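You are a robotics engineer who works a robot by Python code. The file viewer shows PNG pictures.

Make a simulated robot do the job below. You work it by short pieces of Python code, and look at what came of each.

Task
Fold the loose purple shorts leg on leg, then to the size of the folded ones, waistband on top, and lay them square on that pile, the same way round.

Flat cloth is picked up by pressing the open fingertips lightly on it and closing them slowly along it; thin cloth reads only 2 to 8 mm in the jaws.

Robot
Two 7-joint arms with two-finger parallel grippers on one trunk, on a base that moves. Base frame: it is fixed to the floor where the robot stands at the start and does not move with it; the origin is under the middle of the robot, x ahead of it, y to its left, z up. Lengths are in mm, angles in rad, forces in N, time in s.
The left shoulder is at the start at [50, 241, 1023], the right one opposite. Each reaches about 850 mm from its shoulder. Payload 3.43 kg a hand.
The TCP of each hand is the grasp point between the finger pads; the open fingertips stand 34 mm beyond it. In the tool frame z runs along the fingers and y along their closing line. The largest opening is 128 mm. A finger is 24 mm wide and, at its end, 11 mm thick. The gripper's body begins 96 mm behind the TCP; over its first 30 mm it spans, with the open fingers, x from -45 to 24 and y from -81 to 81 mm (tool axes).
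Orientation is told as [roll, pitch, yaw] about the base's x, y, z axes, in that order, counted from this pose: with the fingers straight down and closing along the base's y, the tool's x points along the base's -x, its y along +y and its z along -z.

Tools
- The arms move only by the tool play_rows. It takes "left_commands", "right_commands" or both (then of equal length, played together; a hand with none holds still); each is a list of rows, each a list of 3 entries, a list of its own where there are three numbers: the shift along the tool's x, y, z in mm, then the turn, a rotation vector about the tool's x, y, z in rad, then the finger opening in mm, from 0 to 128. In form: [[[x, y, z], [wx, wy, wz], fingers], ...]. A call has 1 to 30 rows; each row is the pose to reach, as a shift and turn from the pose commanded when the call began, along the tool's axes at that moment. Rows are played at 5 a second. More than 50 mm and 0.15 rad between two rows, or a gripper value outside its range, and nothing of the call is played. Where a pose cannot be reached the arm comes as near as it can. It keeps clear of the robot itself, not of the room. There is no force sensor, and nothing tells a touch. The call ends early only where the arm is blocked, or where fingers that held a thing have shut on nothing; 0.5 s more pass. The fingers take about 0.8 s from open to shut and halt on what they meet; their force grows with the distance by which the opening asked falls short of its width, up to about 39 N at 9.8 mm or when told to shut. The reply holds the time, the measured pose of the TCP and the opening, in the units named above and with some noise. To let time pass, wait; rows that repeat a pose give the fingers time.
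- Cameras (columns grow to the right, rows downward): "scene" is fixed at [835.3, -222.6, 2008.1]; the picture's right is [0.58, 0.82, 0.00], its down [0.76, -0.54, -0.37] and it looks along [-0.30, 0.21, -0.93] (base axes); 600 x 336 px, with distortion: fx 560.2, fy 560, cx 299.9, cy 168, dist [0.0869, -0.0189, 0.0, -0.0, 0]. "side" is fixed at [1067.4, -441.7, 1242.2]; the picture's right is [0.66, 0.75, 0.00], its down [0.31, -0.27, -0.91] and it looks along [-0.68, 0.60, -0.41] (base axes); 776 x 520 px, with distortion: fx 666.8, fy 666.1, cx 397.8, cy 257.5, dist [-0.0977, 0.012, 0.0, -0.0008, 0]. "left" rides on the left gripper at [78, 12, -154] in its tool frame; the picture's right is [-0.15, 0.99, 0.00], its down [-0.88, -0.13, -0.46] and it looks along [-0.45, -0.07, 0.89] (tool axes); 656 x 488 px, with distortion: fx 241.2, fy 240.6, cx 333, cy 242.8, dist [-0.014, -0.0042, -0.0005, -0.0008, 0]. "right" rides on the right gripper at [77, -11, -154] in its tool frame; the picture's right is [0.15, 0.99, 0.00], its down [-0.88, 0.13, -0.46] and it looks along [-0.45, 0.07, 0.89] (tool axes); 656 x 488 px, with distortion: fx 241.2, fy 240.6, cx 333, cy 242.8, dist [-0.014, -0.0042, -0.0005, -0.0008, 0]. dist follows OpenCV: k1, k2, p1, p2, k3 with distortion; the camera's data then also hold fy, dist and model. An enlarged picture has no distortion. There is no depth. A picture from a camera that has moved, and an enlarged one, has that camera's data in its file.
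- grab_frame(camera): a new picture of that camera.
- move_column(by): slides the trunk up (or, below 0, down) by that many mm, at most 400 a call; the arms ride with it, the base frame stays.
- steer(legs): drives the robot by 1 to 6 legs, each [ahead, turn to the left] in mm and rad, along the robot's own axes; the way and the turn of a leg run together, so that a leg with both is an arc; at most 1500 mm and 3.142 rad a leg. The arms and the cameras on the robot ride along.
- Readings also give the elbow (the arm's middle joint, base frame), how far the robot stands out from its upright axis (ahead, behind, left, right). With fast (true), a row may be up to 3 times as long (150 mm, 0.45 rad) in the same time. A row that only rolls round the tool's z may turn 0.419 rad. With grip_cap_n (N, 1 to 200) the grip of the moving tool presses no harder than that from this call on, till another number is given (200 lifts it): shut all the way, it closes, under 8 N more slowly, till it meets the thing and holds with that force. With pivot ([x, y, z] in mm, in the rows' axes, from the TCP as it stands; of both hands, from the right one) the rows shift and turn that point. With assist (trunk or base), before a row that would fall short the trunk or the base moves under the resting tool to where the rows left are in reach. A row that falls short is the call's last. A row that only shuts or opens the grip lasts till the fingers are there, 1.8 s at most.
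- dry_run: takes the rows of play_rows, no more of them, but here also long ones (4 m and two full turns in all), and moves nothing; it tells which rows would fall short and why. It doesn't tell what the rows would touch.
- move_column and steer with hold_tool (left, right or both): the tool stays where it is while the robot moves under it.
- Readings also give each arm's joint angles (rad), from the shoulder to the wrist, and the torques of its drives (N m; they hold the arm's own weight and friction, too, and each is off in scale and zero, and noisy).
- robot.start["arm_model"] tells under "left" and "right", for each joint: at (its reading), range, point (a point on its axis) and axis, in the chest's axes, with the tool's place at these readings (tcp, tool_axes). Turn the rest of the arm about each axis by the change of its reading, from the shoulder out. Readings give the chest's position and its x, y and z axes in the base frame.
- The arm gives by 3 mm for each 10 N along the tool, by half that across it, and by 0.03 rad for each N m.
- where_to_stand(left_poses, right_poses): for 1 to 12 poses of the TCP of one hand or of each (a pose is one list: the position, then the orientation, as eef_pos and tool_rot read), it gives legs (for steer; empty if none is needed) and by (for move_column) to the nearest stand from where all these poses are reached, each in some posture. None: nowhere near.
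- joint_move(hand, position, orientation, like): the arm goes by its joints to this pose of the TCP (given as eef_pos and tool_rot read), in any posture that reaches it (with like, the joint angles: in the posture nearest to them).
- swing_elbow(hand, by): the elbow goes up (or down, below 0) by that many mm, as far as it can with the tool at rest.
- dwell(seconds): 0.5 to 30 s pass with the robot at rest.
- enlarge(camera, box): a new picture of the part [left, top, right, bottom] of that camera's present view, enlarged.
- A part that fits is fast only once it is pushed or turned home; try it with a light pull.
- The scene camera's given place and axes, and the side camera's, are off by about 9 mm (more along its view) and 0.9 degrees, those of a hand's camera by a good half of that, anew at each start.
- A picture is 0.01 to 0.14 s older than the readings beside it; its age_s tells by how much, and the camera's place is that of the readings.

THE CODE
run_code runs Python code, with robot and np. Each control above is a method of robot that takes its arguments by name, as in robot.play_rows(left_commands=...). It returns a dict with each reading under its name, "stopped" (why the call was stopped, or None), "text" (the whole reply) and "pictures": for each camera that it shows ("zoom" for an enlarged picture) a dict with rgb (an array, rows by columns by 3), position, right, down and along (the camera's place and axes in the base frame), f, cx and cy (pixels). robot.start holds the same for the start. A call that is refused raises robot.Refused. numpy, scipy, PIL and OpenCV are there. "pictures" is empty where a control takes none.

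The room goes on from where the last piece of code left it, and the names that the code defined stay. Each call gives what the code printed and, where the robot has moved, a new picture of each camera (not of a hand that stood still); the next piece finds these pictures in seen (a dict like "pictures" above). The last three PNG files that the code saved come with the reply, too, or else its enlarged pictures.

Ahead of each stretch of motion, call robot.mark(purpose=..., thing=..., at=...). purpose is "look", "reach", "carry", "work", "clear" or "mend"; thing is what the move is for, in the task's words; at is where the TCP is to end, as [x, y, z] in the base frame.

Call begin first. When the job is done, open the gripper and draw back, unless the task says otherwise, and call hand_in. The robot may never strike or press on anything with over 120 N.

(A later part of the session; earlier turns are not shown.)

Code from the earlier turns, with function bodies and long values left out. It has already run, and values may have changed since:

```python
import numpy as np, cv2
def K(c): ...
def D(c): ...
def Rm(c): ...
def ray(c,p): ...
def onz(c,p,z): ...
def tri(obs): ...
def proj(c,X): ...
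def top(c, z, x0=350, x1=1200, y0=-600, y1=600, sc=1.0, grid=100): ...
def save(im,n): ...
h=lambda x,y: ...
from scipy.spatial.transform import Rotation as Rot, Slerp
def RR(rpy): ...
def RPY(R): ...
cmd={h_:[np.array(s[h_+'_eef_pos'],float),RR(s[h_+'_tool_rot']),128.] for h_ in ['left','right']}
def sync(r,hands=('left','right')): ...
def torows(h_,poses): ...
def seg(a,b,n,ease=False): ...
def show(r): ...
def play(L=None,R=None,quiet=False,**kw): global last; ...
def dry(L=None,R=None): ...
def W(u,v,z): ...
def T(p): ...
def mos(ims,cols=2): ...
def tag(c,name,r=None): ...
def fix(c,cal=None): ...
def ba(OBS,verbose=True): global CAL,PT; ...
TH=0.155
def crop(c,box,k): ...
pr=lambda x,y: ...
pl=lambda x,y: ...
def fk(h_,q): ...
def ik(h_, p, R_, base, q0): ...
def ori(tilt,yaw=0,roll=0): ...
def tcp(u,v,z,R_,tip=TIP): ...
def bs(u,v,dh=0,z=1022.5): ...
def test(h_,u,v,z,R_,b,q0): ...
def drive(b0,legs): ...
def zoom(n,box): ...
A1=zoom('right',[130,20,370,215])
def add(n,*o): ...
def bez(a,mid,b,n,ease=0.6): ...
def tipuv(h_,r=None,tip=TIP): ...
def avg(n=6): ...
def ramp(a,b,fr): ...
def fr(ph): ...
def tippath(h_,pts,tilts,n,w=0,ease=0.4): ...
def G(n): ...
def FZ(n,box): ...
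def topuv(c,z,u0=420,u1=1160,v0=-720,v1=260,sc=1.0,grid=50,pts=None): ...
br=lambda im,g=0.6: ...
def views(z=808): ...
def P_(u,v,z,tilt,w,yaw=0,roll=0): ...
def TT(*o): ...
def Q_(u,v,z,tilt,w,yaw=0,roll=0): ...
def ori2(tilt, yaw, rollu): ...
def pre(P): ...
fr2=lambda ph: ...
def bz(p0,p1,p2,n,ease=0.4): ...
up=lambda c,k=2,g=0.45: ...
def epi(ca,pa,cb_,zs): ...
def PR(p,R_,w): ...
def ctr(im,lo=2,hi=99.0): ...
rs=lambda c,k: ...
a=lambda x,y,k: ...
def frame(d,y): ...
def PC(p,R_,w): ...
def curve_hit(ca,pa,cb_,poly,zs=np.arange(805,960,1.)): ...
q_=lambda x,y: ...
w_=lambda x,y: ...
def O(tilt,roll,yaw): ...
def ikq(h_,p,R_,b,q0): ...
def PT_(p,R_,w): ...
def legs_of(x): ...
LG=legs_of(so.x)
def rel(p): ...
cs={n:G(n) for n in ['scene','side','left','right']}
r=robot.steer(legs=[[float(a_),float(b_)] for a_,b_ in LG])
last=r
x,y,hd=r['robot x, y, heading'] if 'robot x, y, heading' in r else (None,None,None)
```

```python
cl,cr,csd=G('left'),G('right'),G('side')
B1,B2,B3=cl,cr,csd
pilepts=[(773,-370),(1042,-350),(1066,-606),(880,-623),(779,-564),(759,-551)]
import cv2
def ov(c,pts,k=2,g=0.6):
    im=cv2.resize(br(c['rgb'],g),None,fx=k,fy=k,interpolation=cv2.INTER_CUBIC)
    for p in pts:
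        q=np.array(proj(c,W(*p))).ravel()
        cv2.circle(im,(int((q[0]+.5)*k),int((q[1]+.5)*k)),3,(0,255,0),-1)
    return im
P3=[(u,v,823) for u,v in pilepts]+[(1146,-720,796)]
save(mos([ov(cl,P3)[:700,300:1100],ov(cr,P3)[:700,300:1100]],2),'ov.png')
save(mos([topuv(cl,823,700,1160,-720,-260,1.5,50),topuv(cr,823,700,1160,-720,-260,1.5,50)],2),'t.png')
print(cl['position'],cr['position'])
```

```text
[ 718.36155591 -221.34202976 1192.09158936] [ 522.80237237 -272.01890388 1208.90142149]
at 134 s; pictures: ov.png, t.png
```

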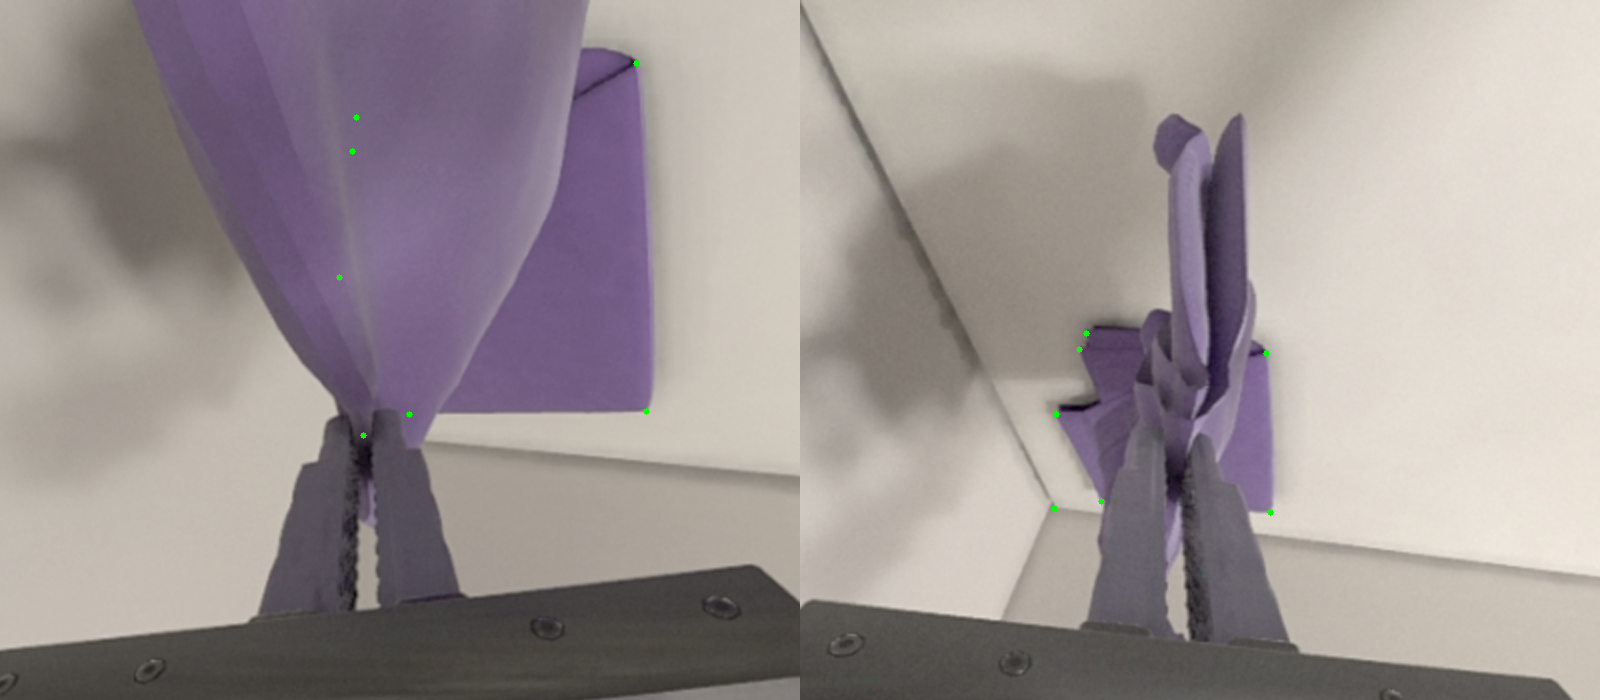

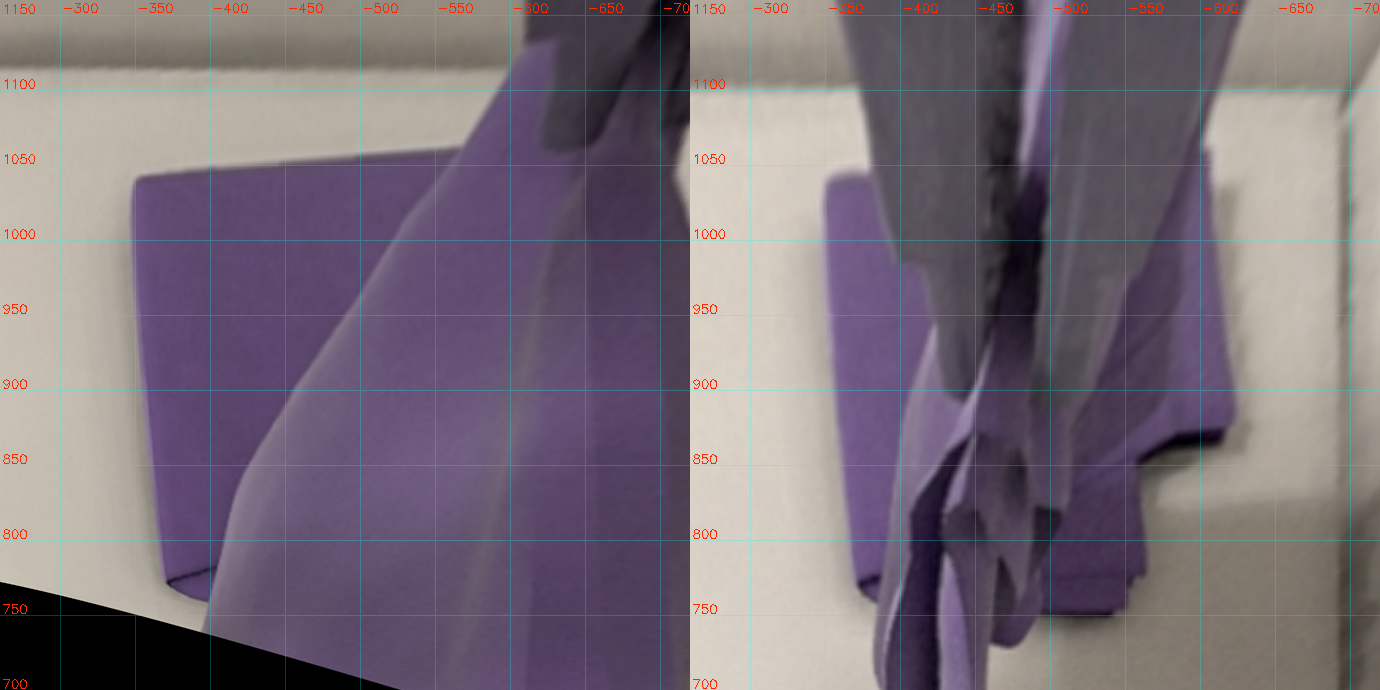

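```python
g=globals()
pics=[k for k,v in g.items() if isinstance(v,dict) and 'rgb' in v]
print([(k,g[k].get('cam'),np.round(T(np.array(g[k]['position'])))) for k in pics[-30:]])
print([k for k in list(g.keys())[-90:]])
print(tipuv('left',tip=np.array([0,0,34.])),tipuv('right',tip=np.array([0,0,34.])))
print(O(0.5,-0.5,-0.25),O(0.5,-0.15,-0.25))
```

```text
[('A1', 'right', array([ 647., -329., 1254.])), ('A2', 'right', array([ 647., -329., 1254.])), ('A3', 'left', array([ 660.,  130., 1254.])), ('A4', 'left', array([ 660.,  130., 1254.])), ('A5', 'side', array([ 986., -601., 1242.])), ('B1', 'left', array([ 676., -330., 1192.])), ('B2', 'right', array([ 475., -349., 1209.])), ('c1', 'scene', array([ 793., -350., 2012.])), ('c2', 'side', array([ 983., -599., 1247.])), ('c3', 'right', array([ 636., -459., 1096.])), ('c4', 'left', array([ 543., -212., 1120.])), ('E1', 'scene', array([ 793., -350., 2012.])), ('E2', 'side', array([ 983., -599., 1247.])), ('E3', 'right', array([ 314., -292., 1015.])), ('E4', 'left', array([404., 127., 995.])), ('cB', 'side', array([ 983., -599., 1247.])), ('cA', 'scene', array([ 793., -350., 2012.])), ('d1', 'scene', array([ 793., -350., 2012.])), ('d2', 'right', array([ 567., -214., 1113.])), ('d3', 'side', array([ 983., -599., 1247.])), ('e1', 'left', array([ 553.,  158., 1178.])), ('e2', 'scene', array([ 793., -350., 2012.])), ('g1', 'right', array([ 415., -180., 1210.])), ('g2', 'left', array([ 608., -118., 1192.])), ('g3', 'scene', array([ 793., -350., 2012.])), ('g4', 'side', array([ 983., -599., 1247.])), ('cl', 'left', array([ 676., -330., 1192.])), ('cr', 'right', array([ 475., -349., 1209.])), ('csd', 'side', array([ 983., -599., 1247.])), ('B3', 'side', array([ 983., -599., 1247.]))]
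['d3', 'RN', 'e1', 'e2', 'bz', 'g1', 'g2', 'g3', 'up', 'epi', 'g4', 'p0', 'PR', 'ax', 'ctr', 'rs', 'frame', 'PC', 'RF', 'RF2', 'dF', 'gp', 'pre_', 'el', 'sl', 'd2_', 'p1', 'RF3', 'Lp', 'curve_hit', 'be', 'fe', 'RC', 'dC', 'nC', 'gc', 'RC2', 'Lb', 'dC2', 'pc', 'q_', 'w_', 'O', 'ikq', 'qLp', 'qRp', 'ub', 'vb', 'nm', 'q0', 'opts', 'RP', 'PT_', 'gl', 'gr', 'pl_', 'pr_', 'dz', 'wr', 'w', 'w2', 'a_', 'pl0', 'pr0', 'dv', 'cu', 'hd', 'legs_of', 'LG', 'rel', 'outl', 'x', 'y', 'an', 'mn', 'mx', 'tt', 'i', 'zz', 'inspect', 'f', 'cs', 'cl', 'cr', 'csd', 'B3', 'pilepts', 'ov', 'g', 'pics']
[ 811.6 -440.8 1083.1] [ 630.1 -396.4 1082.6]
[[-0.89542826  0.083245    0.43735398]
 [-0.14556744  0.87362545 -0.4643153 ]
 [-0.42073549 -0.47942554 -0.77015115]] [[-0.88042144  0.09379202  0.46482378]
 [ 0.01192359  0.9843126  -0.1760299 ]
 [-0.47404211 -0.14943813 -0.86772826]]
at 134 s; pictures: none, as the robot has not moved
```

```python
for k in ['gl','gr','pl_','pr_','pl0','pr0','RP','dz','wr']:
    print(k, g[k])
z1=FZ('side',[100,150,460,520])
save(br(z1['rgb']),'z.png')
for k in ['g1','g2','g3','g4']: print(k,g[k]['rgb'].shape)
```

```text
gl [ 735. -128.  805.]
gr [ 546. -120.  805.]
pl_ [array([747.95055987,  -3.69696787, 890.56050798]), array([[-0.95855109, -0.11362401,  0.26128414],
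       [-0.14547498,  0.98367541, -0.10592321],
       [-0.24498336, -0.13954311, -0.95943258]]), 56]
pr_ [array([559.98133976, -24.97071439, 890.56050798]), array([[-0.95855109, -0.11362401,  0.26128414],
       [-0.14547498,  0.98367541, -0.10592321],
       [-0.24498336, -0.13954311, -0.95943258]]), 56]
pl0 [ 735.  -149.5  805. ]
pr0 [ 546.  -141.5  805. ]
RP [[-0.95855109 -0.11362401  0.26128414]
 [-0.14547498  0.98367541 -0.10592321]
 [-0.24498336 -0.13954311 -0.95943258]]
dz 95
wr [56, 54, 49, 43, 37, 31, 25, 19, 15, 13, 13, 13]
g1 (489, 656, 3)
g2 (489, 656, 3)
g3 (332, 600, 3)
g4 (519, 776, 3)
at 134 s; pictures: z.png
```

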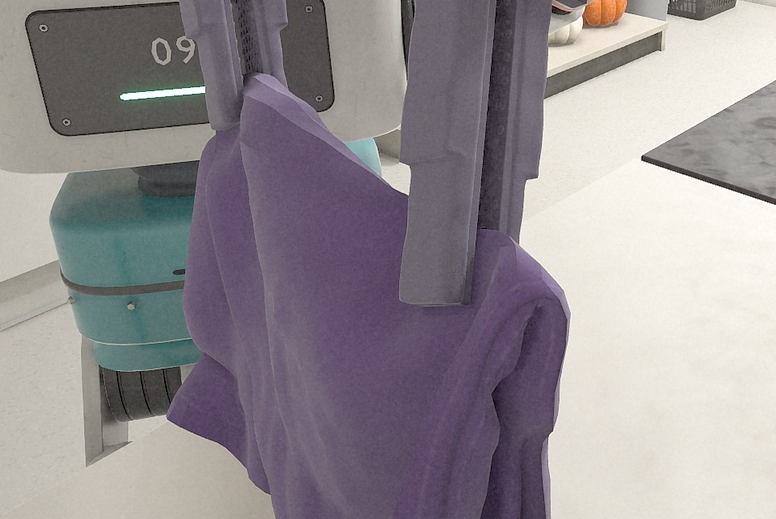

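```python
ims=[topuv(g[k],812,450,850,-450,-50,1.3,50,pts=None) for k in ['c1','c2','c3','c4','cA','cB']]
save(mos([br(i) for i in ims],3),'t.png')
```

```text
at 134 s; pictures: t.png
```

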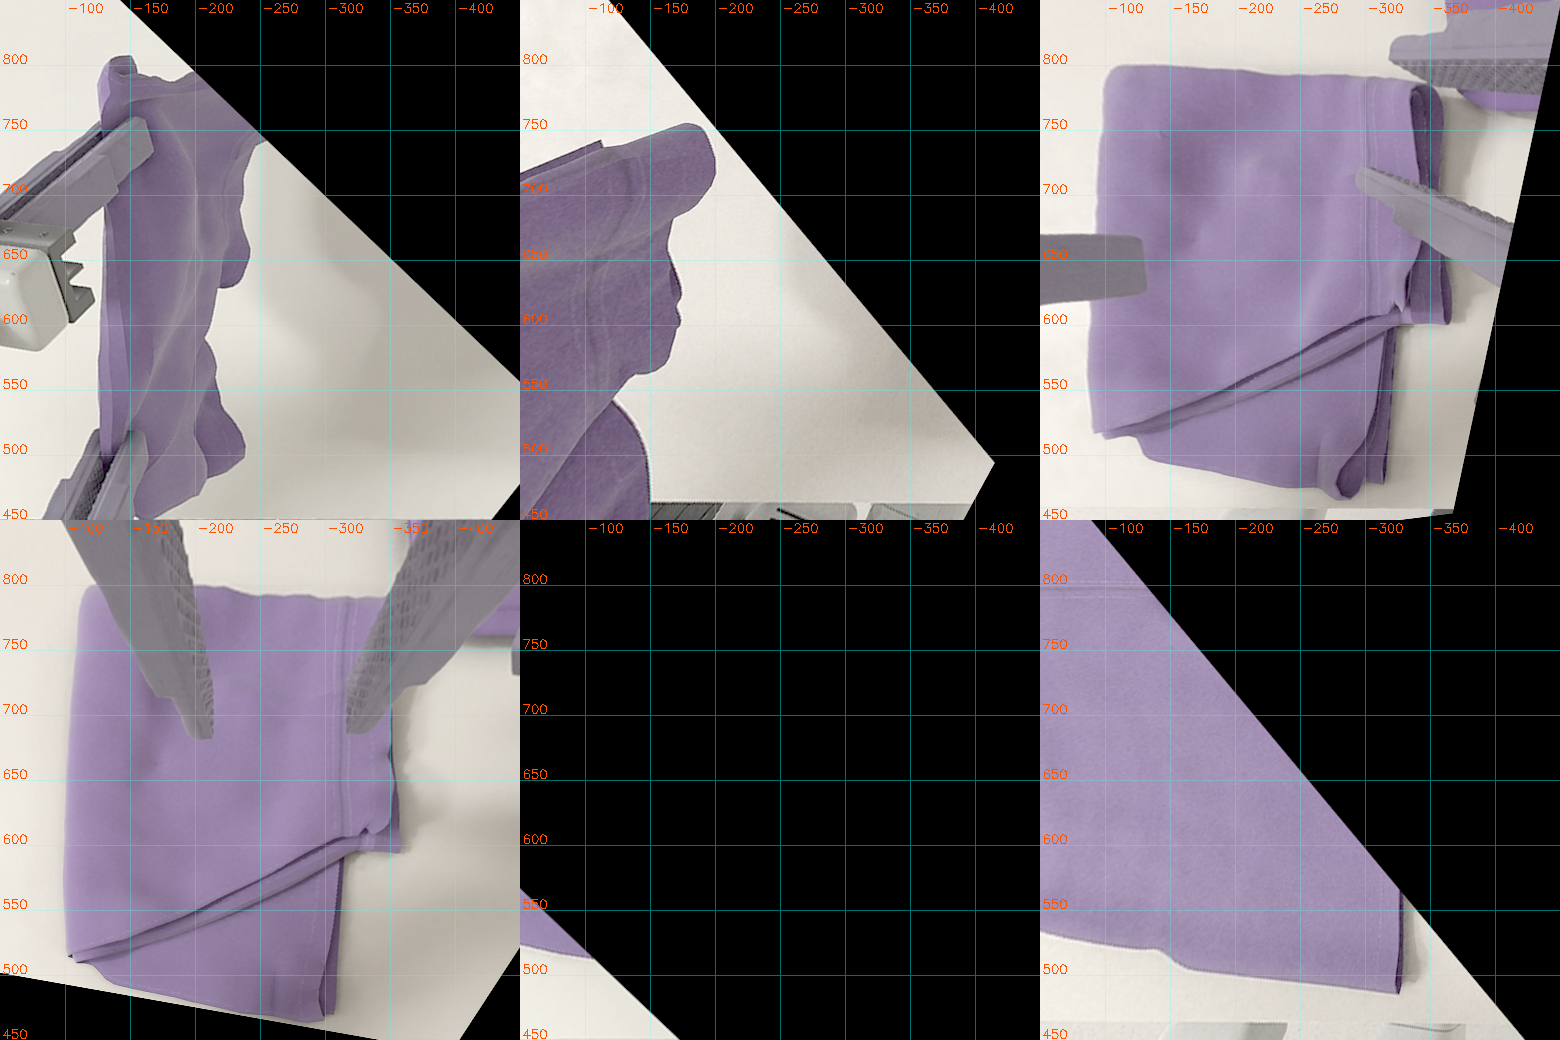

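```python
PA=0.087
def PF(a_,b_,z):
    return np.array([1042+a_*np.cos(PA)-b_*np.sin(PA), -347+a_*np.sin(PA)+b_*np.cos(PA), z])
print(PF(-60,-39,840),PF(-246,-39,840),PF(-60,-255,1070),PF(-246,-255,1070))
cp=T(np.array(last['chest position'])); ax_=np.array(last['chest axes']); dh=np.arctan2(ax_[0][1],ax_[0][0])-TH
print(cp,dh)
b=bs(cp[0],cp[1],dh)
qL=np.array(last['left_joint angles']); qR=np.array(last['right_joint angles'])
print(ikq('left',cmd['left'][0],cmd['left'][1],b,qL))
print(ikq('right',cmd['right'][0],cmd['right'][1],b,qR))
print(PT_(PF(-60,-255,1070),O(0.7,-0.9,0.085),0))
for h_ in ['left','right']:
    print([j['range'] for j in robot.start['arm_model'][h_]['joints']] if 'joints' in robot.start['arm_model'][h_] else robot.start['arm_model'][h_].keys())
```

```text
[ 985.61564816 -391.06591503  840.        ] [ 800.31912128 -407.22750917  840.        ] [1004.38395102 -606.24897851 1070.        ] [ 819.08742414 -622.41057264 1070.        ]
[ 250.80927546 -204.67368502 1021.9       ] -0.6088089282622542
(array([ 2.38576167,  0.97355341, -1.70440009,  1.58091966,  1.85047428,
       -1.44106177,  1.15750304]), np.float64(0.009671322750189974), array([ 656.89840208,  193.56344264, 1159.48911046]))
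(array([ 2.4178119 , -0.32948863, -1.33990122,  1.00450335, -1.36048957,
        1.79249194, -2.12914041]), np.float64(0.034358126204858584), array([ 438.49835106, -377.23422338, 1240.6713678 ]))
[array([1067.29367546, -421.28061164, 1090.97016558]), array([[-0.62296766, -0.14775832,  0.76816585],
       [-0.67197424,  0.60379337, -0.4288172 ],
       [-0.40045214, -0.78332691, -0.47543353]]), 0]
dict_keys(['at', 'range', 'point', 'axis', 'slides', 'tcp', 'tool_axes'])
dict_keys(['at', 'range', 'point', 'axis', 'slides', 'tcp', 'tool_axes'])
at 134 s; pictures: none, as the robot has not moved
```

```python
for h_ in ['left','right']: print(np.round(robot.start['arm_model'][h_]['range'],2).tolist())
for h_,a_,q0 in [('left',-60,qL),('right',-246,qR)]:
    for zt,bb in [(1055,-255)]:
        for t in [0.35,0.45,0.55,0.65]:
            for ro in ([-0.7,-0.9,-1.1,-1.25] if h_=='left' else [-0.1,-0.3,-0.5,-0.7]):
                p=PT_(PF(a_,bb,zt),O(t,ro,PA),0)
                q,e,el=ikq(h_,p[0],p[1],b,q0)
                print(h_,t,ro,np.round(q,2),round(float(e),2),np.round(el))
```

```text
[[-1.15, 2.97], [-0.4, 2.57], [-2.57, 2.57], [0.03, 2.51], [-2.86, 2.86], [-2.01, 2.01], [-3.0, 3.0]]
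[[-1.15, 2.97], [-0.4, 2.57], [-2.57, 2.57], [0.03, 2.51], [-2.86, 2.86], [-2.01, 2.01], [-3.0, 3.0]]
left 0.35 -0.7 [ 1.98  0.25 -1.63  0.13  1.92 -1.2   0.72] 21.16 [ 708.  -39. 1143.]
left 0.35 -0.9 [ 1.93  0.38 -1.53  0.27  1.99 -1.12  0.72] 0.48 [ 720.   -2. 1128.]
left 0.35 -1.1 [ 1.84  0.67 -1.49  0.74  2.03 -0.86  0.88] 0.07 [ 729.   82. 1092.]
left 0.35 -1.25 [ 1.73  0.77 -1.41  0.9   2.09 -0.7   0.86] 0.06 [ 727.  112. 1064.]
left 0.45 -0.7 [ 1.99  0.23 -1.66  0.14  1.87 -1.18  0.78] 6.14 [ 705.  -47. 1145.]
left 0.45 -0.9 [ 1.96  0.55 -1.65  0.69  1.87 -0.95  1.03] 0.07 [ 722.   52. 1126.]
left 0.45 -1.1 [ 1.89  0.74 -1.61  0.95  1.88 -0.71  1.12] 0.04 [ 722.  104. 1098.]
left 0.45 -1.25 [ 1.81  0.83 -1.57  1.08  1.92 -0.54  1.14] 0.04 [ 720.  129. 1075.]
left 0.55 -0.7 [ 2.02  0.38 -1.75  0.53  1.76 -1.07  1.06] 0.12 [7.120e+02 1.000e+00 1.149e+03]
left 0.55 -0.9 [ 2.01  0.61 -1.75  0.9   1.72 -0.84  1.27] 0.03 [ 718.   71. 1132.]
left 0.55 -1.1 [ 1.96  0.77 -1.74  1.11  1.67 -0.61  1.42] 0.02 [ 717.  115. 1109.]
left 0.55 -1.25 [ 1.9   0.85 -1.75  1.21  1.62 -0.42  1.54] 0.04 [ 714.  137. 1091.]
left 0.65 -0.7 [ 2.07  0.45 -1.84  0.77  1.63 -0.98  1.3 ] 0.05 [ 711.   25. 1154.]
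left 0.65 -0.9 [ 2.05  0.63 -1.83  1.04  1.53 -0.79  1.52] 0.02 [ 714.   79. 1138.]
left 0.65 -1.1 [ 1.98  0.77 -1.79  1.22  1.37 -0.6   1.76] 0.05 [ 715.  117. 1113.]
left 0.65 -1.25 [ 1.85  0.85 -1.66  1.31  1.16 -0.49  1.95] 0.09 [ 716.  137. 1082.]
right 0.35 -0.1 [ 2.06 -0.32 -1.46  0.4  -1.57  1.34 -2.97] 84.54 [ 497. -408. 1161.]
right 0.35 -0.3 [ 2.11 -0.37 -1.61  0.44 -1.58  1.33 -2.97] 77.93 [ 494. -391. 1165.]
right 0.35 -0.5 [ 2.12 -0.37 -1.65  0.55 -1.68  1.34 -2.97] 73.14 [ 493. -390. 1167.]
right 0.35 -0.7 [ 2.09 -0.37 -1.64  0.66 -1.87  1.37 -2.97] 71.61 [ 496. -392. 1162.]
right 0.45 -0.1 [ 2.06 -0.3  -1.45  0.44 -1.57  1.31 -2.97] 66.41 [ 497. -416. 1161.]
right 0.45 -0.3 [ 2.11 -0.36 -1.62  0.45 -1.57  1.3  -2.97] 59.83 [ 494. -394. 1166.]
right 0.45 -0.5 [ 2.12 -0.37 -1.68  0.55 -1.67  1.3  -2.97] 54.14 [ 493. -390. 1168.]
right 0.45 -0.7 [ 2.1  -0.37 -1.65  0.66 -1.86  1.34 -2.97] 52.1 [ 496. -391. 1163.]
right 0.55 -0.1 [ 2.05 -0.26 -1.45  0.48 -1.57  1.27 -2.97] 48.65 [ 496. -426. 1160.]
right 0.55 -0.3 [ 2.1  -0.33 -1.61  0.5  -1.57  1.26 -2.97] 42.28 [ 493. -405. 1168.]
right 0.55 -0.5 [ 2.14 -0.37 -1.72  0.56 -1.62  1.26 -2.97] 35.7 [ 491. -389. 1171.]
right 0.55 -0.7 [ 2.11 -0.37 -1.67  0.66 -1.85  1.31 -2.97] 32.66 [ 495. -391. 1164.]
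right 0.65 -0.1 [ 2.04 -0.22 -1.45  0.54 -1.57  1.23 -2.97] 31.52 [ 495. -439. 1159.]
right 0.65 -0.3 [ 2.1  -0.28 -1.61  0.57 -1.57  1.22 -2.97] 25.49 [ 492. -420. 1169.]
right 0.65 -0.5 [ 2.15 -0.34 -1.77  0.6  -1.57  1.2  -2.97] 18.91 [ 489. -397. 1175.]
right 0.65 -0.7 [ 2.13 -0.37 -1.73  0.67 -1.78  1.25 -2.97] 13.55 [ 493. -390. 1169.]
at 134 s; pictures: none, as the robot has not moved
```

```python
for t in [0.35,0.45,0.55,0.65]:
    for ro in [-0.15,-0.3,-0.5,-0.7]:
        s=''
        for yw in [PA,-0.05,-0.2,-0.35]:
            p=PT_(PF(-246,-255,1055),O(t,ro,yw),0)
            q,e,el=ikq('right',p[0],p[1],b,qR)
            d=dry(None,[p])
            s+=f' | y{yw:.2f} e{e:5.1f} q4 {q[3]:.2f} q7 {q[6]:.2f} {"OK" if str(d).startswith("every") else "no"}'
        print(t,ro,s)
print(d)
```

```text
0.35 -0.15  | y0.09 e 82.9 q4 0.41 q7 -2.97 no | y-0.05 e 81.0 q4 0.32 q7 -2.97 no | y-0.20 e 85.8 q4 0.32 q7 -2.87 no | y-0.35 e 92.4 q4 0.35 q7 -2.71 no
0.35 -0.3  | y0.09 e 77.9 q4 0.44 q7 -2.97 no | y-0.05 e 81.5 q4 0.41 q7 -2.97 no | y-0.20 e 91.2 q4 0.42 q7 -2.85 no | y-0.35 e102.0 q4 0.44 q7 -2.70 no
0.35 -0.5  | y0.09 e 73.1 q4 0.55 q7 -2.97 no | y-0.05 e 84.3 q4 0.53 q7 -2.96 no | y-0.20 e 99.5 q4 0.54 q7 -2.82 no | y-0.35 e115.3 q4 0.55 q7 -2.69 no
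0.35 -0.7  | y0.09 e 71.6 q4 0.66 q7 -2.97 no | y-0.05 e 88.8 q4 0.65 q7 -2.93 no | y-0.20 e108.6 q4 0.66 q7 -2.81 no | y-0.35 e128.5 q4 0.66 q7 -2.71 no
0.45 -0.15  | y0.09 e 64.8 q4 0.44 q7 -2.97 no | y-0.05 e 61.6 q4 0.32 q7 -2.97 no | y-0.20 e 66.6 q4 0.34 q7 -2.86 no | y-0.35 e 74.1 q4 0.37 q7 -2.69 no
0.45 -0.3  | y0.09 e 59.8 q4 0.45 q7 -2.97 no | y-0.05 e 62.0 q4 0.41 q7 -2.97 no | y-0.20 e 72.2 q4 0.43 q7 -2.83 no | y-0.35 e 83.9 q4 0.46 q7 -2.68 no
0.45 -0.5  | y0.09 e 54.1 q4 0.55 q7 -2.97 no | y-0.05 e 64.9 q4 0.53 q7 -2.95 no | y-0.20 e 80.6 q4 0.56 q7 -2.81 no | y-0.35 e 97.3 q4 0.58 q7 -2.68 no
0.45 -0.7  | y0.09 e 52.1 q4 0.66 q7 -2.97 no | y-0.05 e 69.4 q4 0.66 q7 -2.92 no | y-0.20 e 89.8 q4 0.68 q7 -2.80 no | y-0.35 e110.5 q4 0.69 q7 -2.70 no
0.55 -0.15  | y0.09 e 47.1 q4 0.49 q7 -2.97 no | y-0.05 e 42.2 q4 0.32 q7 -2.97 no | y-0.20 e 47.4 q4 0.35 q7 -2.85 no | y-0.35 e 55.9 q4 0.40 q7 -2.67 no
0.55 -0.3  | y0.09 e 42.3 q4 0.50 q7 -2.97 no | y-0.05 e 42.4 q4 0.41 q7 -2.97 no | y-0.20 e 53.1 q4 0.45 q7 -2.82 no | y-0.35 e 65.8 q4 0.49 q7 -2.65 no
0.55 -0.5  | y0.09 e 35.7 q4 0.56 q7 -2.97 no | y-0.05 e 45.4 q4 0.54 q7 -2.94 no | y-0.20 e 61.7 q4 0.58 q7 -2.79 no | y-0.35 e 79.3 q4 0.60 q7 -2.66 no
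0.55 -0.7  | y0.09 e 32.7 q4 0.66 q7 -2.97 no | y-0.05 e 50.1 q4 0.67 q7 -2.91 OK | y-0.20 e 71.0 q4 0.70 q7 -2.79 no | y-0.35 e 92.5 q4 0.71 q7 -2.68 no
0.65 -0.15  | y0.09 e 30.1 q4 0.55 q7 -2.97 no | y-0.05 e 23.1 q4 0.34 q7 -2.97 no | y-0.20 e 28.4 q4 0.37 q7 -2.82 OK | y-0.35 e 38.0 q4 0.43 q7 -2.63 OK
0.65 -0.3  | y0.09 e 25.5 q4 0.57 q7 -2.97 no | y-0.05 e 22.9 q4 0.41 q7 -2.97 no | y-0.20 e 34.2 q4 0.47 q7 -2.79 OK | y-0.35 e 47.9 q4 0.52 q7 -2.62 OK
0.65 -0.5  | y0.09 e 18.9 q4 0.60 q7 -2.97 no | y-0.05 e 25.9 q4 0.55 q7 -2.93 OK | y-0.20 e 42.9 q4 0.60 q7 -2.77 OK | y-0.35 e 61.4 q4 0.63 q7 -2.63 OK
0.65 -0.7  | y0.09 e 13.5 q4 0.67 q7 -2.97 OK | y-0.05 e 30.7 q4 0.68 q7 -2.90 OK | y-0.20 e 52.2 q4 0.72 q7 -2.77 OK | y-0.35 e 74.5 q4 0.74 q7 -2.67 no
right hand would fall short: row 1 (row 1: the arm would meet the other arm; short by 79.0 mm and 0.14 rad; the last pose is in reach with the trunk moved by 100.0 mm; with assist the robot looks for a place from which the rows are in reach)
at 134 s; pictures: scene, side
```

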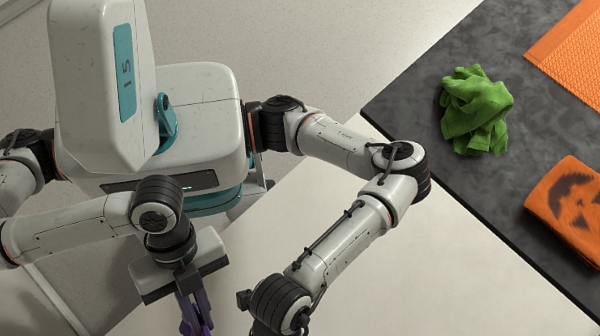

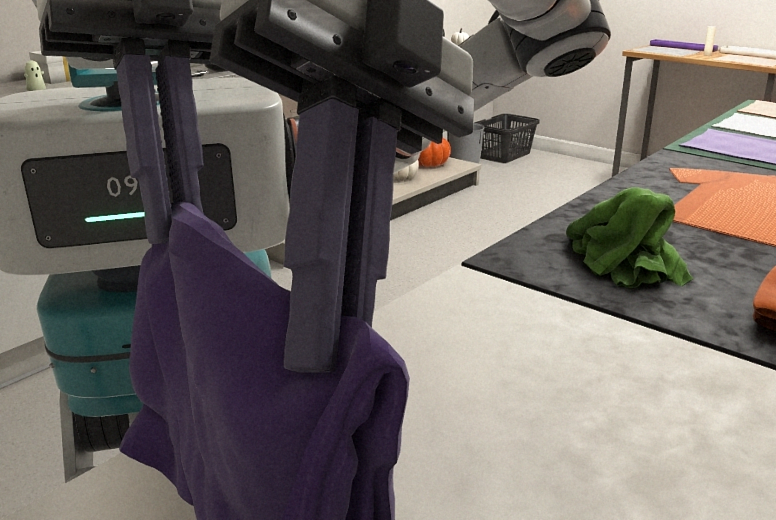

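```python
def pairpath(Lend,Rend,RL,RR,n,ease=0.5,zarc=0,start=None,w=0):
    if start is None:
        l0=T(cmd['left'][0]+cmd['left'][1]@np.array([12,0,34.])); r0=T(cmd['right'][0]+cmd['right'][1]@np.array([12,0,34.]))
        RL0,RR0=cmd['left'][1],cmd['right'][1]
    else: l0,r0,RL0,RR0=start
    c0=(l0+r0)/2; c1_=(Lend+Rend)/2; d0=l0-r0; d1=Lend-Rend
    a0=np.arctan2(d0[1],d0[0]); a1=np.arctan2(d1[1],d1[0]); s0=np.hypot(*d0[:2]); s1=np.hypot(*d1[:2])
    sL=Slerp([0,1],Rot.from_matrix([RL0,RL])); sR=Slerp([0,1],Rot.from_matrix([RR0,RR]))
    L=[];R=[]
    for i in range(1,n+1):
        x=i/n; t=(1-ease)*x+ease*(0.5-0.5*np.cos(np.pi*x))
        c=c0+(c1_-c0)*t+np.array([0,0,zarc*np.sin(np.pi*t)]); an=a0+(a1-a0)*t; s=s0+(s1-s0)*t
        d=np.array([s*np.cos(an),s*np.sin(an),d0[2]+(d1[2]-d0[2])*t])
        L.append(PT_(c+d/2,sL(t).as_matrix(),w)); R.append(PT_(c-d/2,sR(t).as_matrix(),w))
    return L,R
for zt in [1062]:
  for (tl,rl) in [(0.5,-1.0)]:
    for tr in [0.45,0.55,0.65]:
        for rr in [-0.3,-0.5,-0.7]:
            s=''
            for yw in [PA,-0.05,-0.2]:
                L,R=pairpath(PF(-61,-250,zt),PF(-245,-250,zt),O(tl,rl,PA),O(tr,rr,yw),12)
                d=dry(L,R)
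                s+=f' | y{yw:.2f} '+('OK' if d.startswith('every') else d[:110])
            print(tr,rr,s)
```

```text
0.45 -0.3  | y0.09 right hand would fall short: row 9, 10, 11, 12 (row 9: joint 7 at its end (1 is at the shoulder); short by 12. | y-0.05 right hand would fall short: row 10, 11, 12 (row 10: joint 7 at its end (1 is at the shoulder); short by 23.0  | y-0.20 right hand would fall short: row 10, 11, 12 (row 10: joint 7 at its end (1 is at the shoulder); short by 22.0 
0.45 -0.5  | y0.09 right hand would fall short: row 10, 11, 12 (row 10: joint 7 at its end (1 is at the shoulder); short by 24.0  | y-0.05 right hand would fall short: row 10, 11, 12 (row 10: joint 7 at its end (1 is at the shoulder); short by 14.0  | y-0.20 right hand would fall short: row 9, 10, 11, 12 (row 9: the arm would meet the robot's body; short by 5.0 mm an
0.45 -0.7  | y0.09 right hand would fall short: row 10, 11, 12 (row 10: joint 7 at its end (1 is at the shoulder); short by 6.0 m | y-0.05 right hand would fall short: row 11, 12 (row 11: joint 7 at its end (1 is at the shoulder); short by 19.0 mm a | y-0.20 right hand would fall short: row 9, 10, 11, 12 (row 9: the arm would meet the robot's body; short by 21.0 mm a
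0.55 -0.3  | y0.09 right hand would fall short: row 10, 11, 12 (row 10: joint 7 at its end (1 is at the shoulder); short by 18.0  | y-0.05 right hand would fall short: row 11, 12 (row 11: joint 7 at its end (1 is at the shoulder); short by 18.0 mm a | y-0.20 right hand would fall short: row 11, 12 (row 11: joint 7 at its end (1 is at the shoulder); short by 5.0 mm an
0.55 -0.5  | y0.09 right hand would fall short: row 10, 11, 12 (row 10: joint 7 at its end (1 is at the shoulder); short by 4.0 m | y-0.05 right hand would fall short: row 11, 12 (row 11: joint 7 at its end (1 is at the shoulder); short by 5.0 mm an | y-0.20 right hand would fall short: row 12 (row 12: joint 7 at its end (1 is at the shoulder); short by 18.0 mm and 0
0.55 -0.7  | y0.09 right hand would fall short: row 12 (row 12: joint 7 at its end (1 is at the shoulder); short by 14.0 mm and 0 | y-0.05 OK | y-0.20 right hand would fall short: row 11, 12 (row 11: the arm would meet the robot's body; short by 16.0 mm and 0.0
0.65 -0.3  | y0.09 right hand would fall short: row 11, 12 (row 11: joint 7 at its end (1 is at the shoulder); short by 20.0 mm a | y-0.05 OK | y-0.20 OK
0.65 -0.5  | y0.09 right hand would fall short: row 11, 12 (row 11: joint 7 at its end (1 is at the shoulder); short by 4.0 mm an | y-0.05 OK | y-0.20 OK
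0.65 -0.7  | y0.09 OK | y-0.05 OK | y-0.20 OK
at 134 s; pictures: scene, side
```

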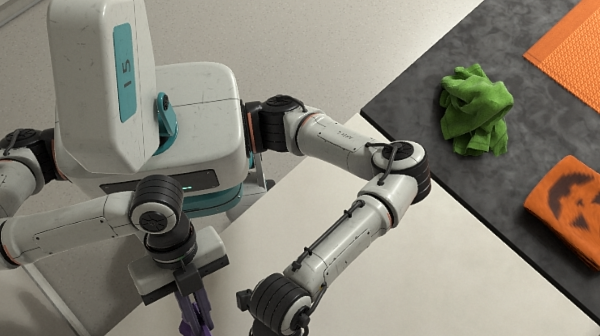

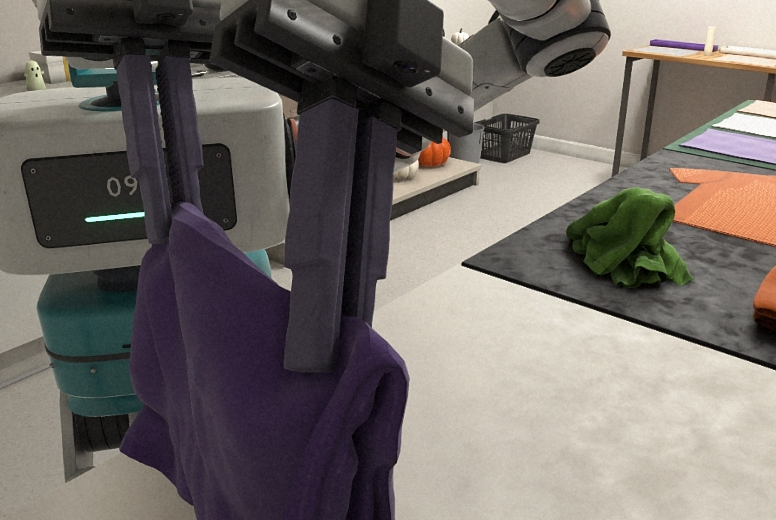

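```python
zt=1068
L,R=pairpath(PF(-61,-250,zt),PF(-245,-250,zt),O(0.5,-0.95,PA),O(0.6,-0.7,-0.03),16,ease=0.8)
d=dry(L,R); print(d)
if d.startswith('every'):
    robot.mark(purpose='carry',thing='folded purple shorts, over the pile',at=[float(x) for x in L[-1][0]])
    r=play(L,R)
    print(tipuv('left'),tipuv('right'),T(np.array(last['right_elbow'])),last['right_joint angles'],last['left_joint angles'])
```

```text
every row is in reach
left [1070.9, -412.3, 1088.4] [-1.012, -0.281, 0.662] w 7.3 | cmd [1071.2 -412.6 1088.7] [-1.01  -0.283  0.66 ] | q [1.894, 0.072, -1.628, 0.353, 1.709, -0.824, 1.251] tq [20.15, 1.21, 1.92, 0.21, -0.03, 1.41, -0.01] elbow [696.0, -96.0, 1120.0]
right [893.2, -462.1, 1094.1] [-0.791, -0.445, 0.541] w 8.1 | cmd [ 893.1 -462.3 1094.6] [-0.796 -0.447  0.54 ] | q [2.089, -0.089, -1.71, 0.84, -1.848, 1.372, -3.005] tq [16.47, 3.51, 3.82, -3.12, -1.05, -0.46, -0.05] elbow [480.0, -477.0, 1172.0]
stopped None base [277.1, -160.0, -0.459] chest [279.6, -163.8, 1022.4] out [860.0, 280.0, 300.0, 300.0] t 137.7
[1002.7 -601.1 1067.8] [ 819.8 -617.1 1067.4] [ 400.60622741 -545.38394784 1172.        ] [2.089, -0.089, -1.71, 0.84, -1.848, 1.372, -3.005] [1.894, 0.072, -1.628, 0.353, 1.709, -0.824, 1.251]
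at 138 s; pictures: scene, right, left, side
```

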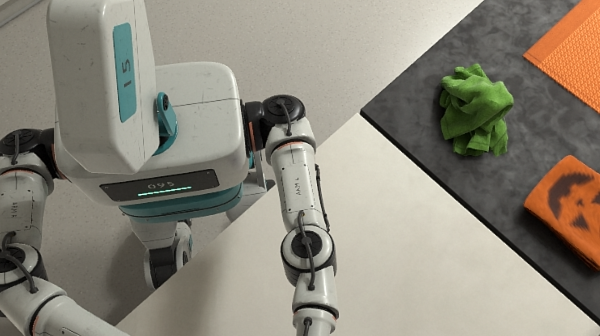

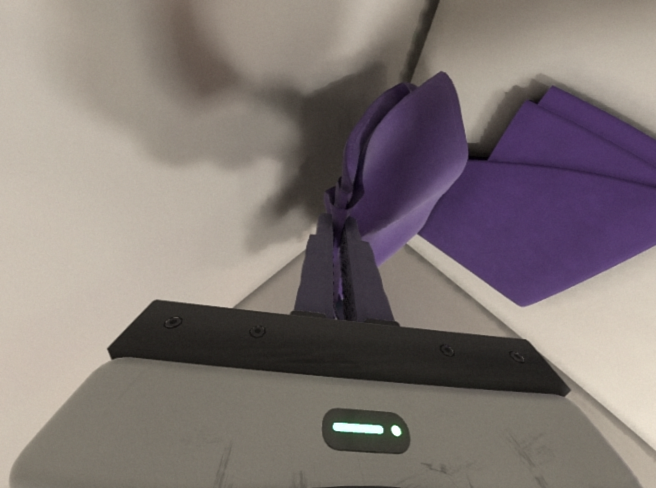

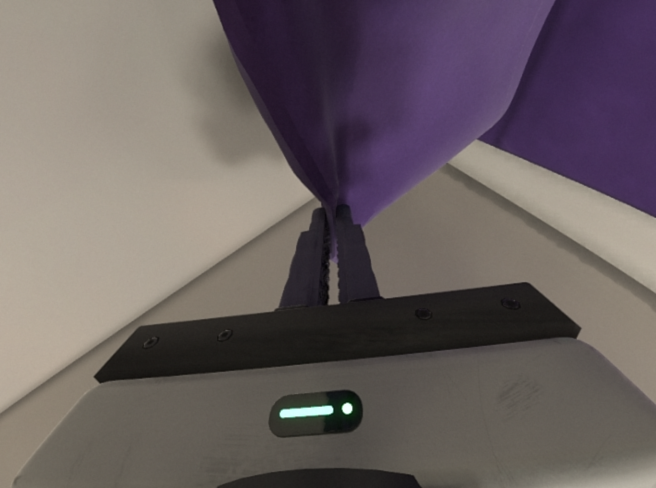

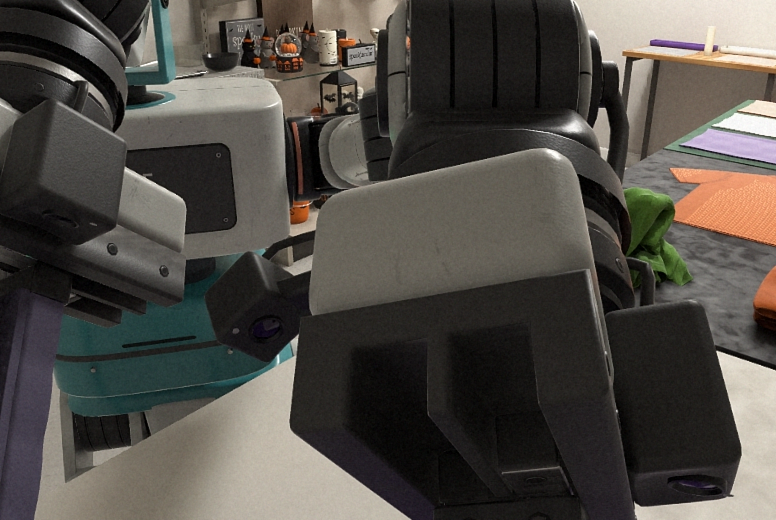

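```python
cl,cr=G('left'),G('right'); H1,H2=cl,cr
zr=FZ('right',[280,40,600,320]); zl=FZ('left',[300,0,656,280])
save(br(zr['rgb'],0.5),'zr.png'); save(br(zl['rgb'],0.5),'zl.png')
print(T(cl['position']),T(cr['position']),zr['rgb'].shape,zl['rgb'].shape)
```

```text
[ 843.25169817 -496.26325265 1135.90438534] [ 656.80973196 -546.57243677 1164.86509803] (489, 656, 3) (489, 656, 3)
at 143 s; pictures: zr.png, zl.png
```

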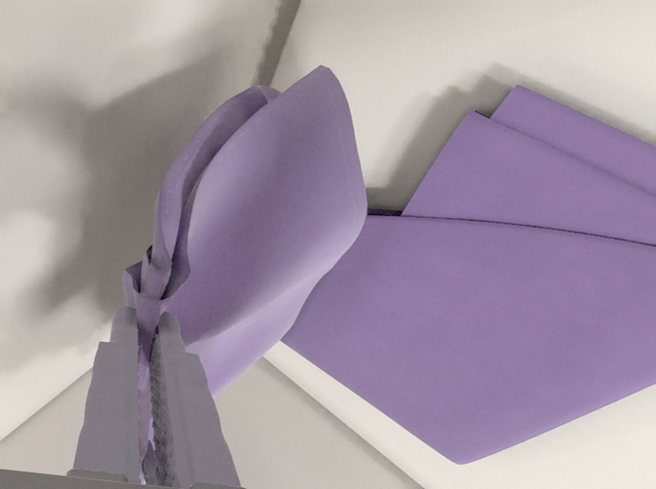

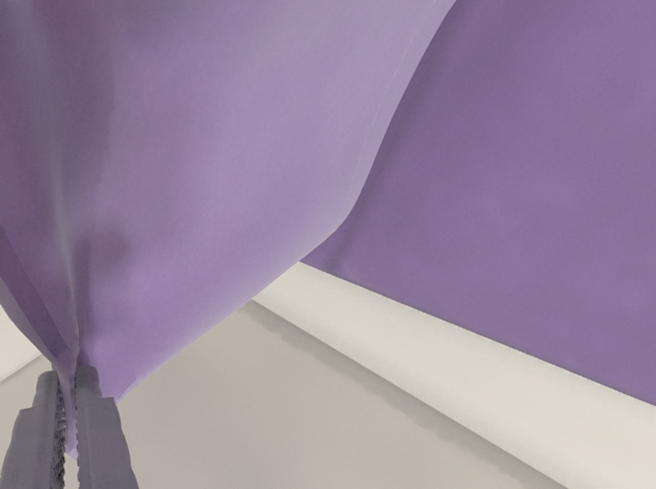

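```python
print(TT((zr,(286,337)),(zl,(343,222))))
for nm,c,ps in [('r',zr,[(322,66),(345,100),(360,160),(367,212),(350,250),(325,280),(286,337)]),('l',zl,[(343,222),(380,150),(420,60),(455,2)])]:
    for p in ps:
        print(nm,p,[np.round(T(onz(c,p,z))[:2]) if np.abs(onz(c,p,z)).max()>0 else None for z in (885,900)], np.round(onz(c,p,885)))
save(mos([br(topuv(c,890,700,1160,-760,-400,1.6,50)) for c in (cl,cr)],2),'t.png')
```

```text
(array([ 995.4, -566.3,  871.1]), [0.8, 0.8])
r (322, 66) [array([ 769., -648.]), array([ 763., -642.])] [ 860. -521.  885.]
r (345, 100) [array([ 779., -625.]), array([ 772., -621.])] [ 866. -498.  885.]
r (360, 160) [array([ 804., -598.]), array([ 796., -595.])] [ 886. -467.  885.]
r (367, 212) [array([ 830., -575.]), array([ 820., -573.])] [ 908. -440.  885.]
r (350, 250) [array([ 860., -568.]), array([ 849., -567.])] [ 938. -428.  885.]
r (325, 280) [array([ 895., -569.]), array([ 883., -568.])] [ 973. -424.  885.]
r (286, 337) [array([ 979., -565.]), array([ 962., -564.])] [1054. -407.  885.]
l (343, 222) [array([ 988., -563.]), array([ 979., -559.])] [1063. -404.  885.]
l (380, 150) [array([ 951., -565.]), array([ 945., -561.])] [1027. -412.  885.]
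l (420, 60) [array([ 918., -569.]), array([ 913., -565.])] [ 995. -421.  885.]
l (455, 2) [array([ 901., -568.]), array([ 897., -564.])] [ 978. -422.  885.]
at 143 s; pictures: t.png
```

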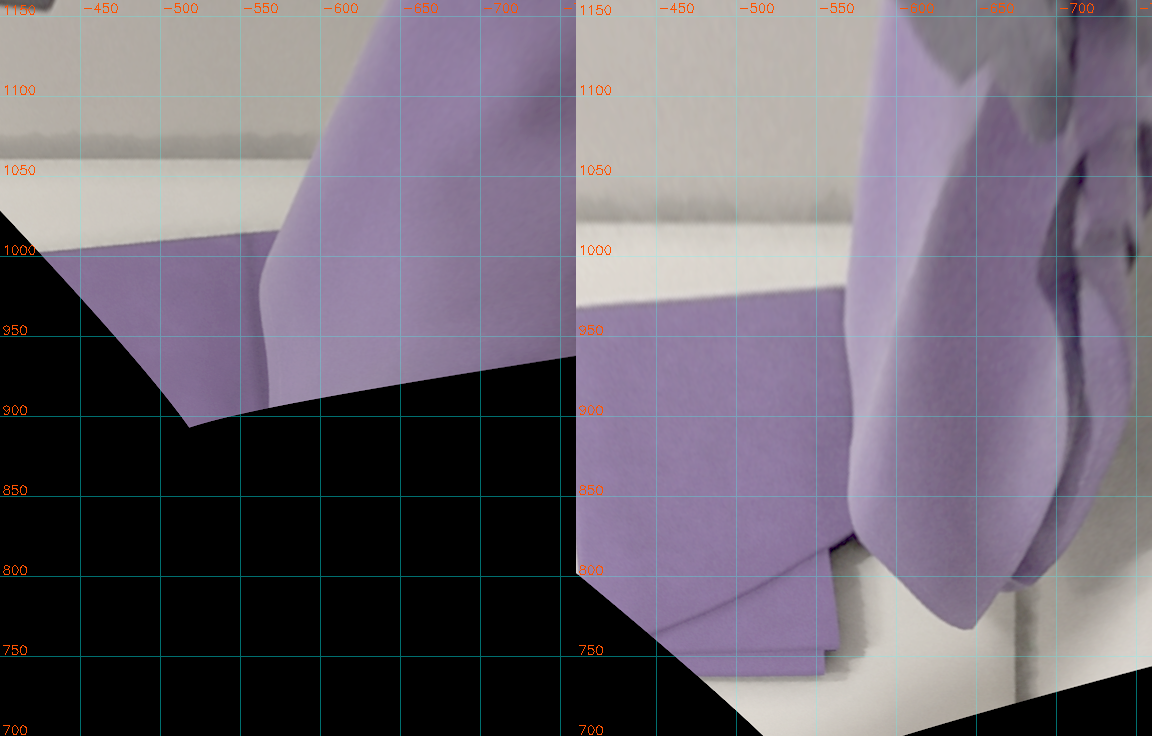

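```python
for bb,zt in [(-275,1022),(-290,1022),(-300,1022)]:
    for (tl,rl,yl),(tr,rr,yr) in [((0.5,-1.1,PA),(0.6,-0.7,-0.1)),((0.5,-1.15,PA),(0.6,-0.85,-0.05)),((0.55,-1.2,PA),(0.62,-0.7,-0.2)),((0.55,-1.2,0),(0.68,-0.8,-0.1)),((0.5,-1.25,0),(0.6,-0.95,-0.05))]:
        L,R=pairpath(PF(-61,bb,zt),PF(-245,bb,zt),O(tl,rl,yl),O(tr,rr,yr),5)
        d=dry(L,R)
        print(bb,(tl,rl,yl),(tr,rr,yr),'OK' if d.startswith('every') else d[:260])
```

```text
-275 (0.5, -1.1, 0.087) (0.6, -0.7, -0.1) OK
-275 (0.5, -1.15, 0.087) (0.6, -0.85, -0.05) OK
-275 (0.55, -1.2, 0.087) (0.62, -0.7, -0.2) OK
-275 (0.55, -1.2, 0) (0.68, -0.8, -0.1) OK
-275 (0.5, -1.25, 0) (0.6, -0.95, -0.05) OK
-290 (0.5, -1.1, 0.087) (0.6, -0.7, -0.1) OK
-290 (0.5, -1.15, 0.087) (0.6, -0.85, -0.05) OK
-290 (0.55, -1.2, 0.087) (0.62, -0.7, -0.2) OK
-290 (0.55, -1.2, 0) (0.68, -0.8, -0.1) OK
-290 (0.5, -1.25, 0) (0.6, -0.95, -0.05) OK
-300 (0.5, -1.1, 0.087) (0.6, -0.7, -0.1) OK
-300 (0.5, -1.15, 0.087) (0.6, -0.85, -0.05) OK
-300 (0.55, -1.2, 0.087) (0.62, -0.7, -0.2) OK
-300 (0.55, -1.2, 0) (0.68, -0.8, -0.1) OK
-300 (0.5, -1.25, 0) (0.6, -0.95, -0.05) OK
at 152 s; pictures: scene, side
```

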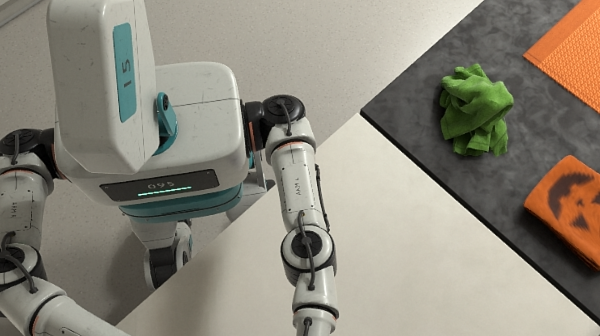

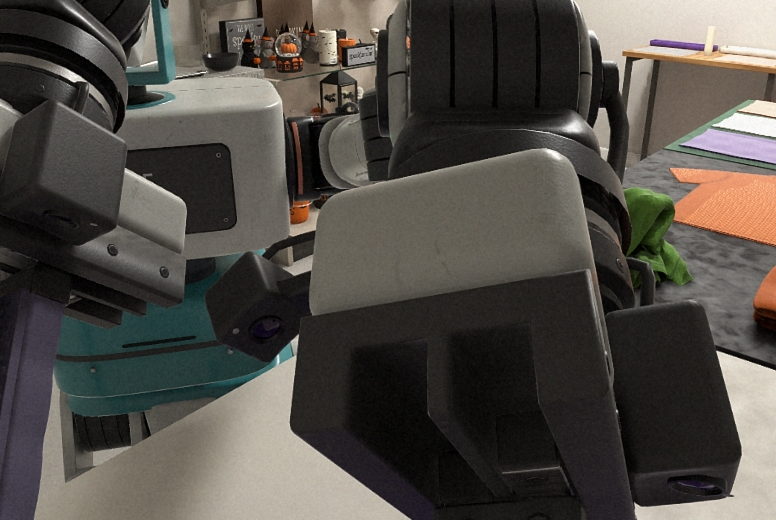

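```python
print(tipuv('left'),tipuv('right'),last['left_width'],last['right_width'])
from scipy.interpolate import PchipInterpolator as PCH
BZ=[(-259,1066),(-274,1058),(-288,1044),(-296,1028),(-294,1014),(-282,1006),(-265,1000),(-246,993),(-229,984),(-217,976),
    (-207,969),(-192,958),(-172,943),(-150,927),(-128,910),(-106,893),(-86,878),(-68,865),(-53,856),(-43,851)]
ks=[0,4,10,15,20]
def lay(oL,oR,BZ=BZ,ks=ks,aL=-61,aR=-245):
    fL=PCH(ks,np.array(oL)); fR=PCH(ks,np.array(oR)); L=[];R=[]
    for i,(bb,z) in enumerate(BZ,1):
        L.append(PT_(PF(aL,bb,z),O(*fL(i)),0)); R.append(PT_(PF(aR,bb,z),O(*fR(i)),0))
    return L,R
oL=[(0.5,-0.95,PA),(0.5,-1.1,PA),(0.35,-1.0,PA),(0.27,-0.9,PA),(0.25,-0.8,PA)]
for oR in [[(0.6,-0.7,-0.03),(0.6,-0.75,-0.09),(0.42,-0.75,-0.02),(0.3,-0.75,0.05),(0.25,-0.75,PA)],
           [(0.6,-0.7,-0.03),(0.6,-0.75,-0.09),(0.45,-0.7,0.0),(0.35,-0.6,0.05),(0.3,-0.55,PA)],
           [(0.6,-0.7,-0.03),(0.6,-0.75,-0.09),(0.48,-0.7,0.0),(0.4,-0.55,0.05),(0.35,-0.45,PA)]]:
    L,R=lay(oL,oR); d=dry(L,R); print(oR,d)
```

```text
[1002.7 -601.1 1067.8] [ 819.8 -617.1 1067.4] 7.3 8.1
[(0.6, -0.7, -0.03), (0.6, -0.75, -0.09), (0.42, -0.75, -0.02), (0.3, -0.75, 0.05), (0.25, -0.75, 0.087)] right hand would fall short: row 11, 12, 13, 14, 15, 16, 17, 18, 19, 20 (row 11: the arm would meet the robot's body; short by 9.0 mm and 0.017 rad; no clear posture reaches the last pose from here; it does with the tool turned by [0.401, -0.122, 0.314] rad about the base axes; with assist the robot looks for a place from which the rows are in reach)
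[(0.6, -0.7, -0.03), (0.6, -0.75, -0.09), (0.45, -0.7, 0.0), (0.35, -0.6, 0.05), (0.3, -0.55, 0.087)] right hand would fall short: row 14, 15, 16, 17, 18, 19, 20 (row 14: the arm would meet the robot's body; short by 25.0 mm and 0.017 rad; no clear posture reaches the last pose from here; it does with the tool turned by [0.209, -0.087, 0.14] rad about the base axes; with assist the robot looks for a place from which the rows are in reach)
[(0.6, -0.7, -0.03), (0.6, -0.75, -0.09), (0.48, -0.7, 0.0), (0.4, -0.55, 0.05), (0.35, -0.45, 0.087)] right hand would fall short: row 16, 17, 18, 19, 20 (row 16: the arm would meet the robot's body; short by 13.0 mm and 0.017 rad; no clear posture reaches the last pose from here; it does with the tool turned by [0.209, -0.087, 0.14] rad about the base axes; with assist the robot looks for a place from which the rows are in reach)
at 152 s; pictures: scene, side
```

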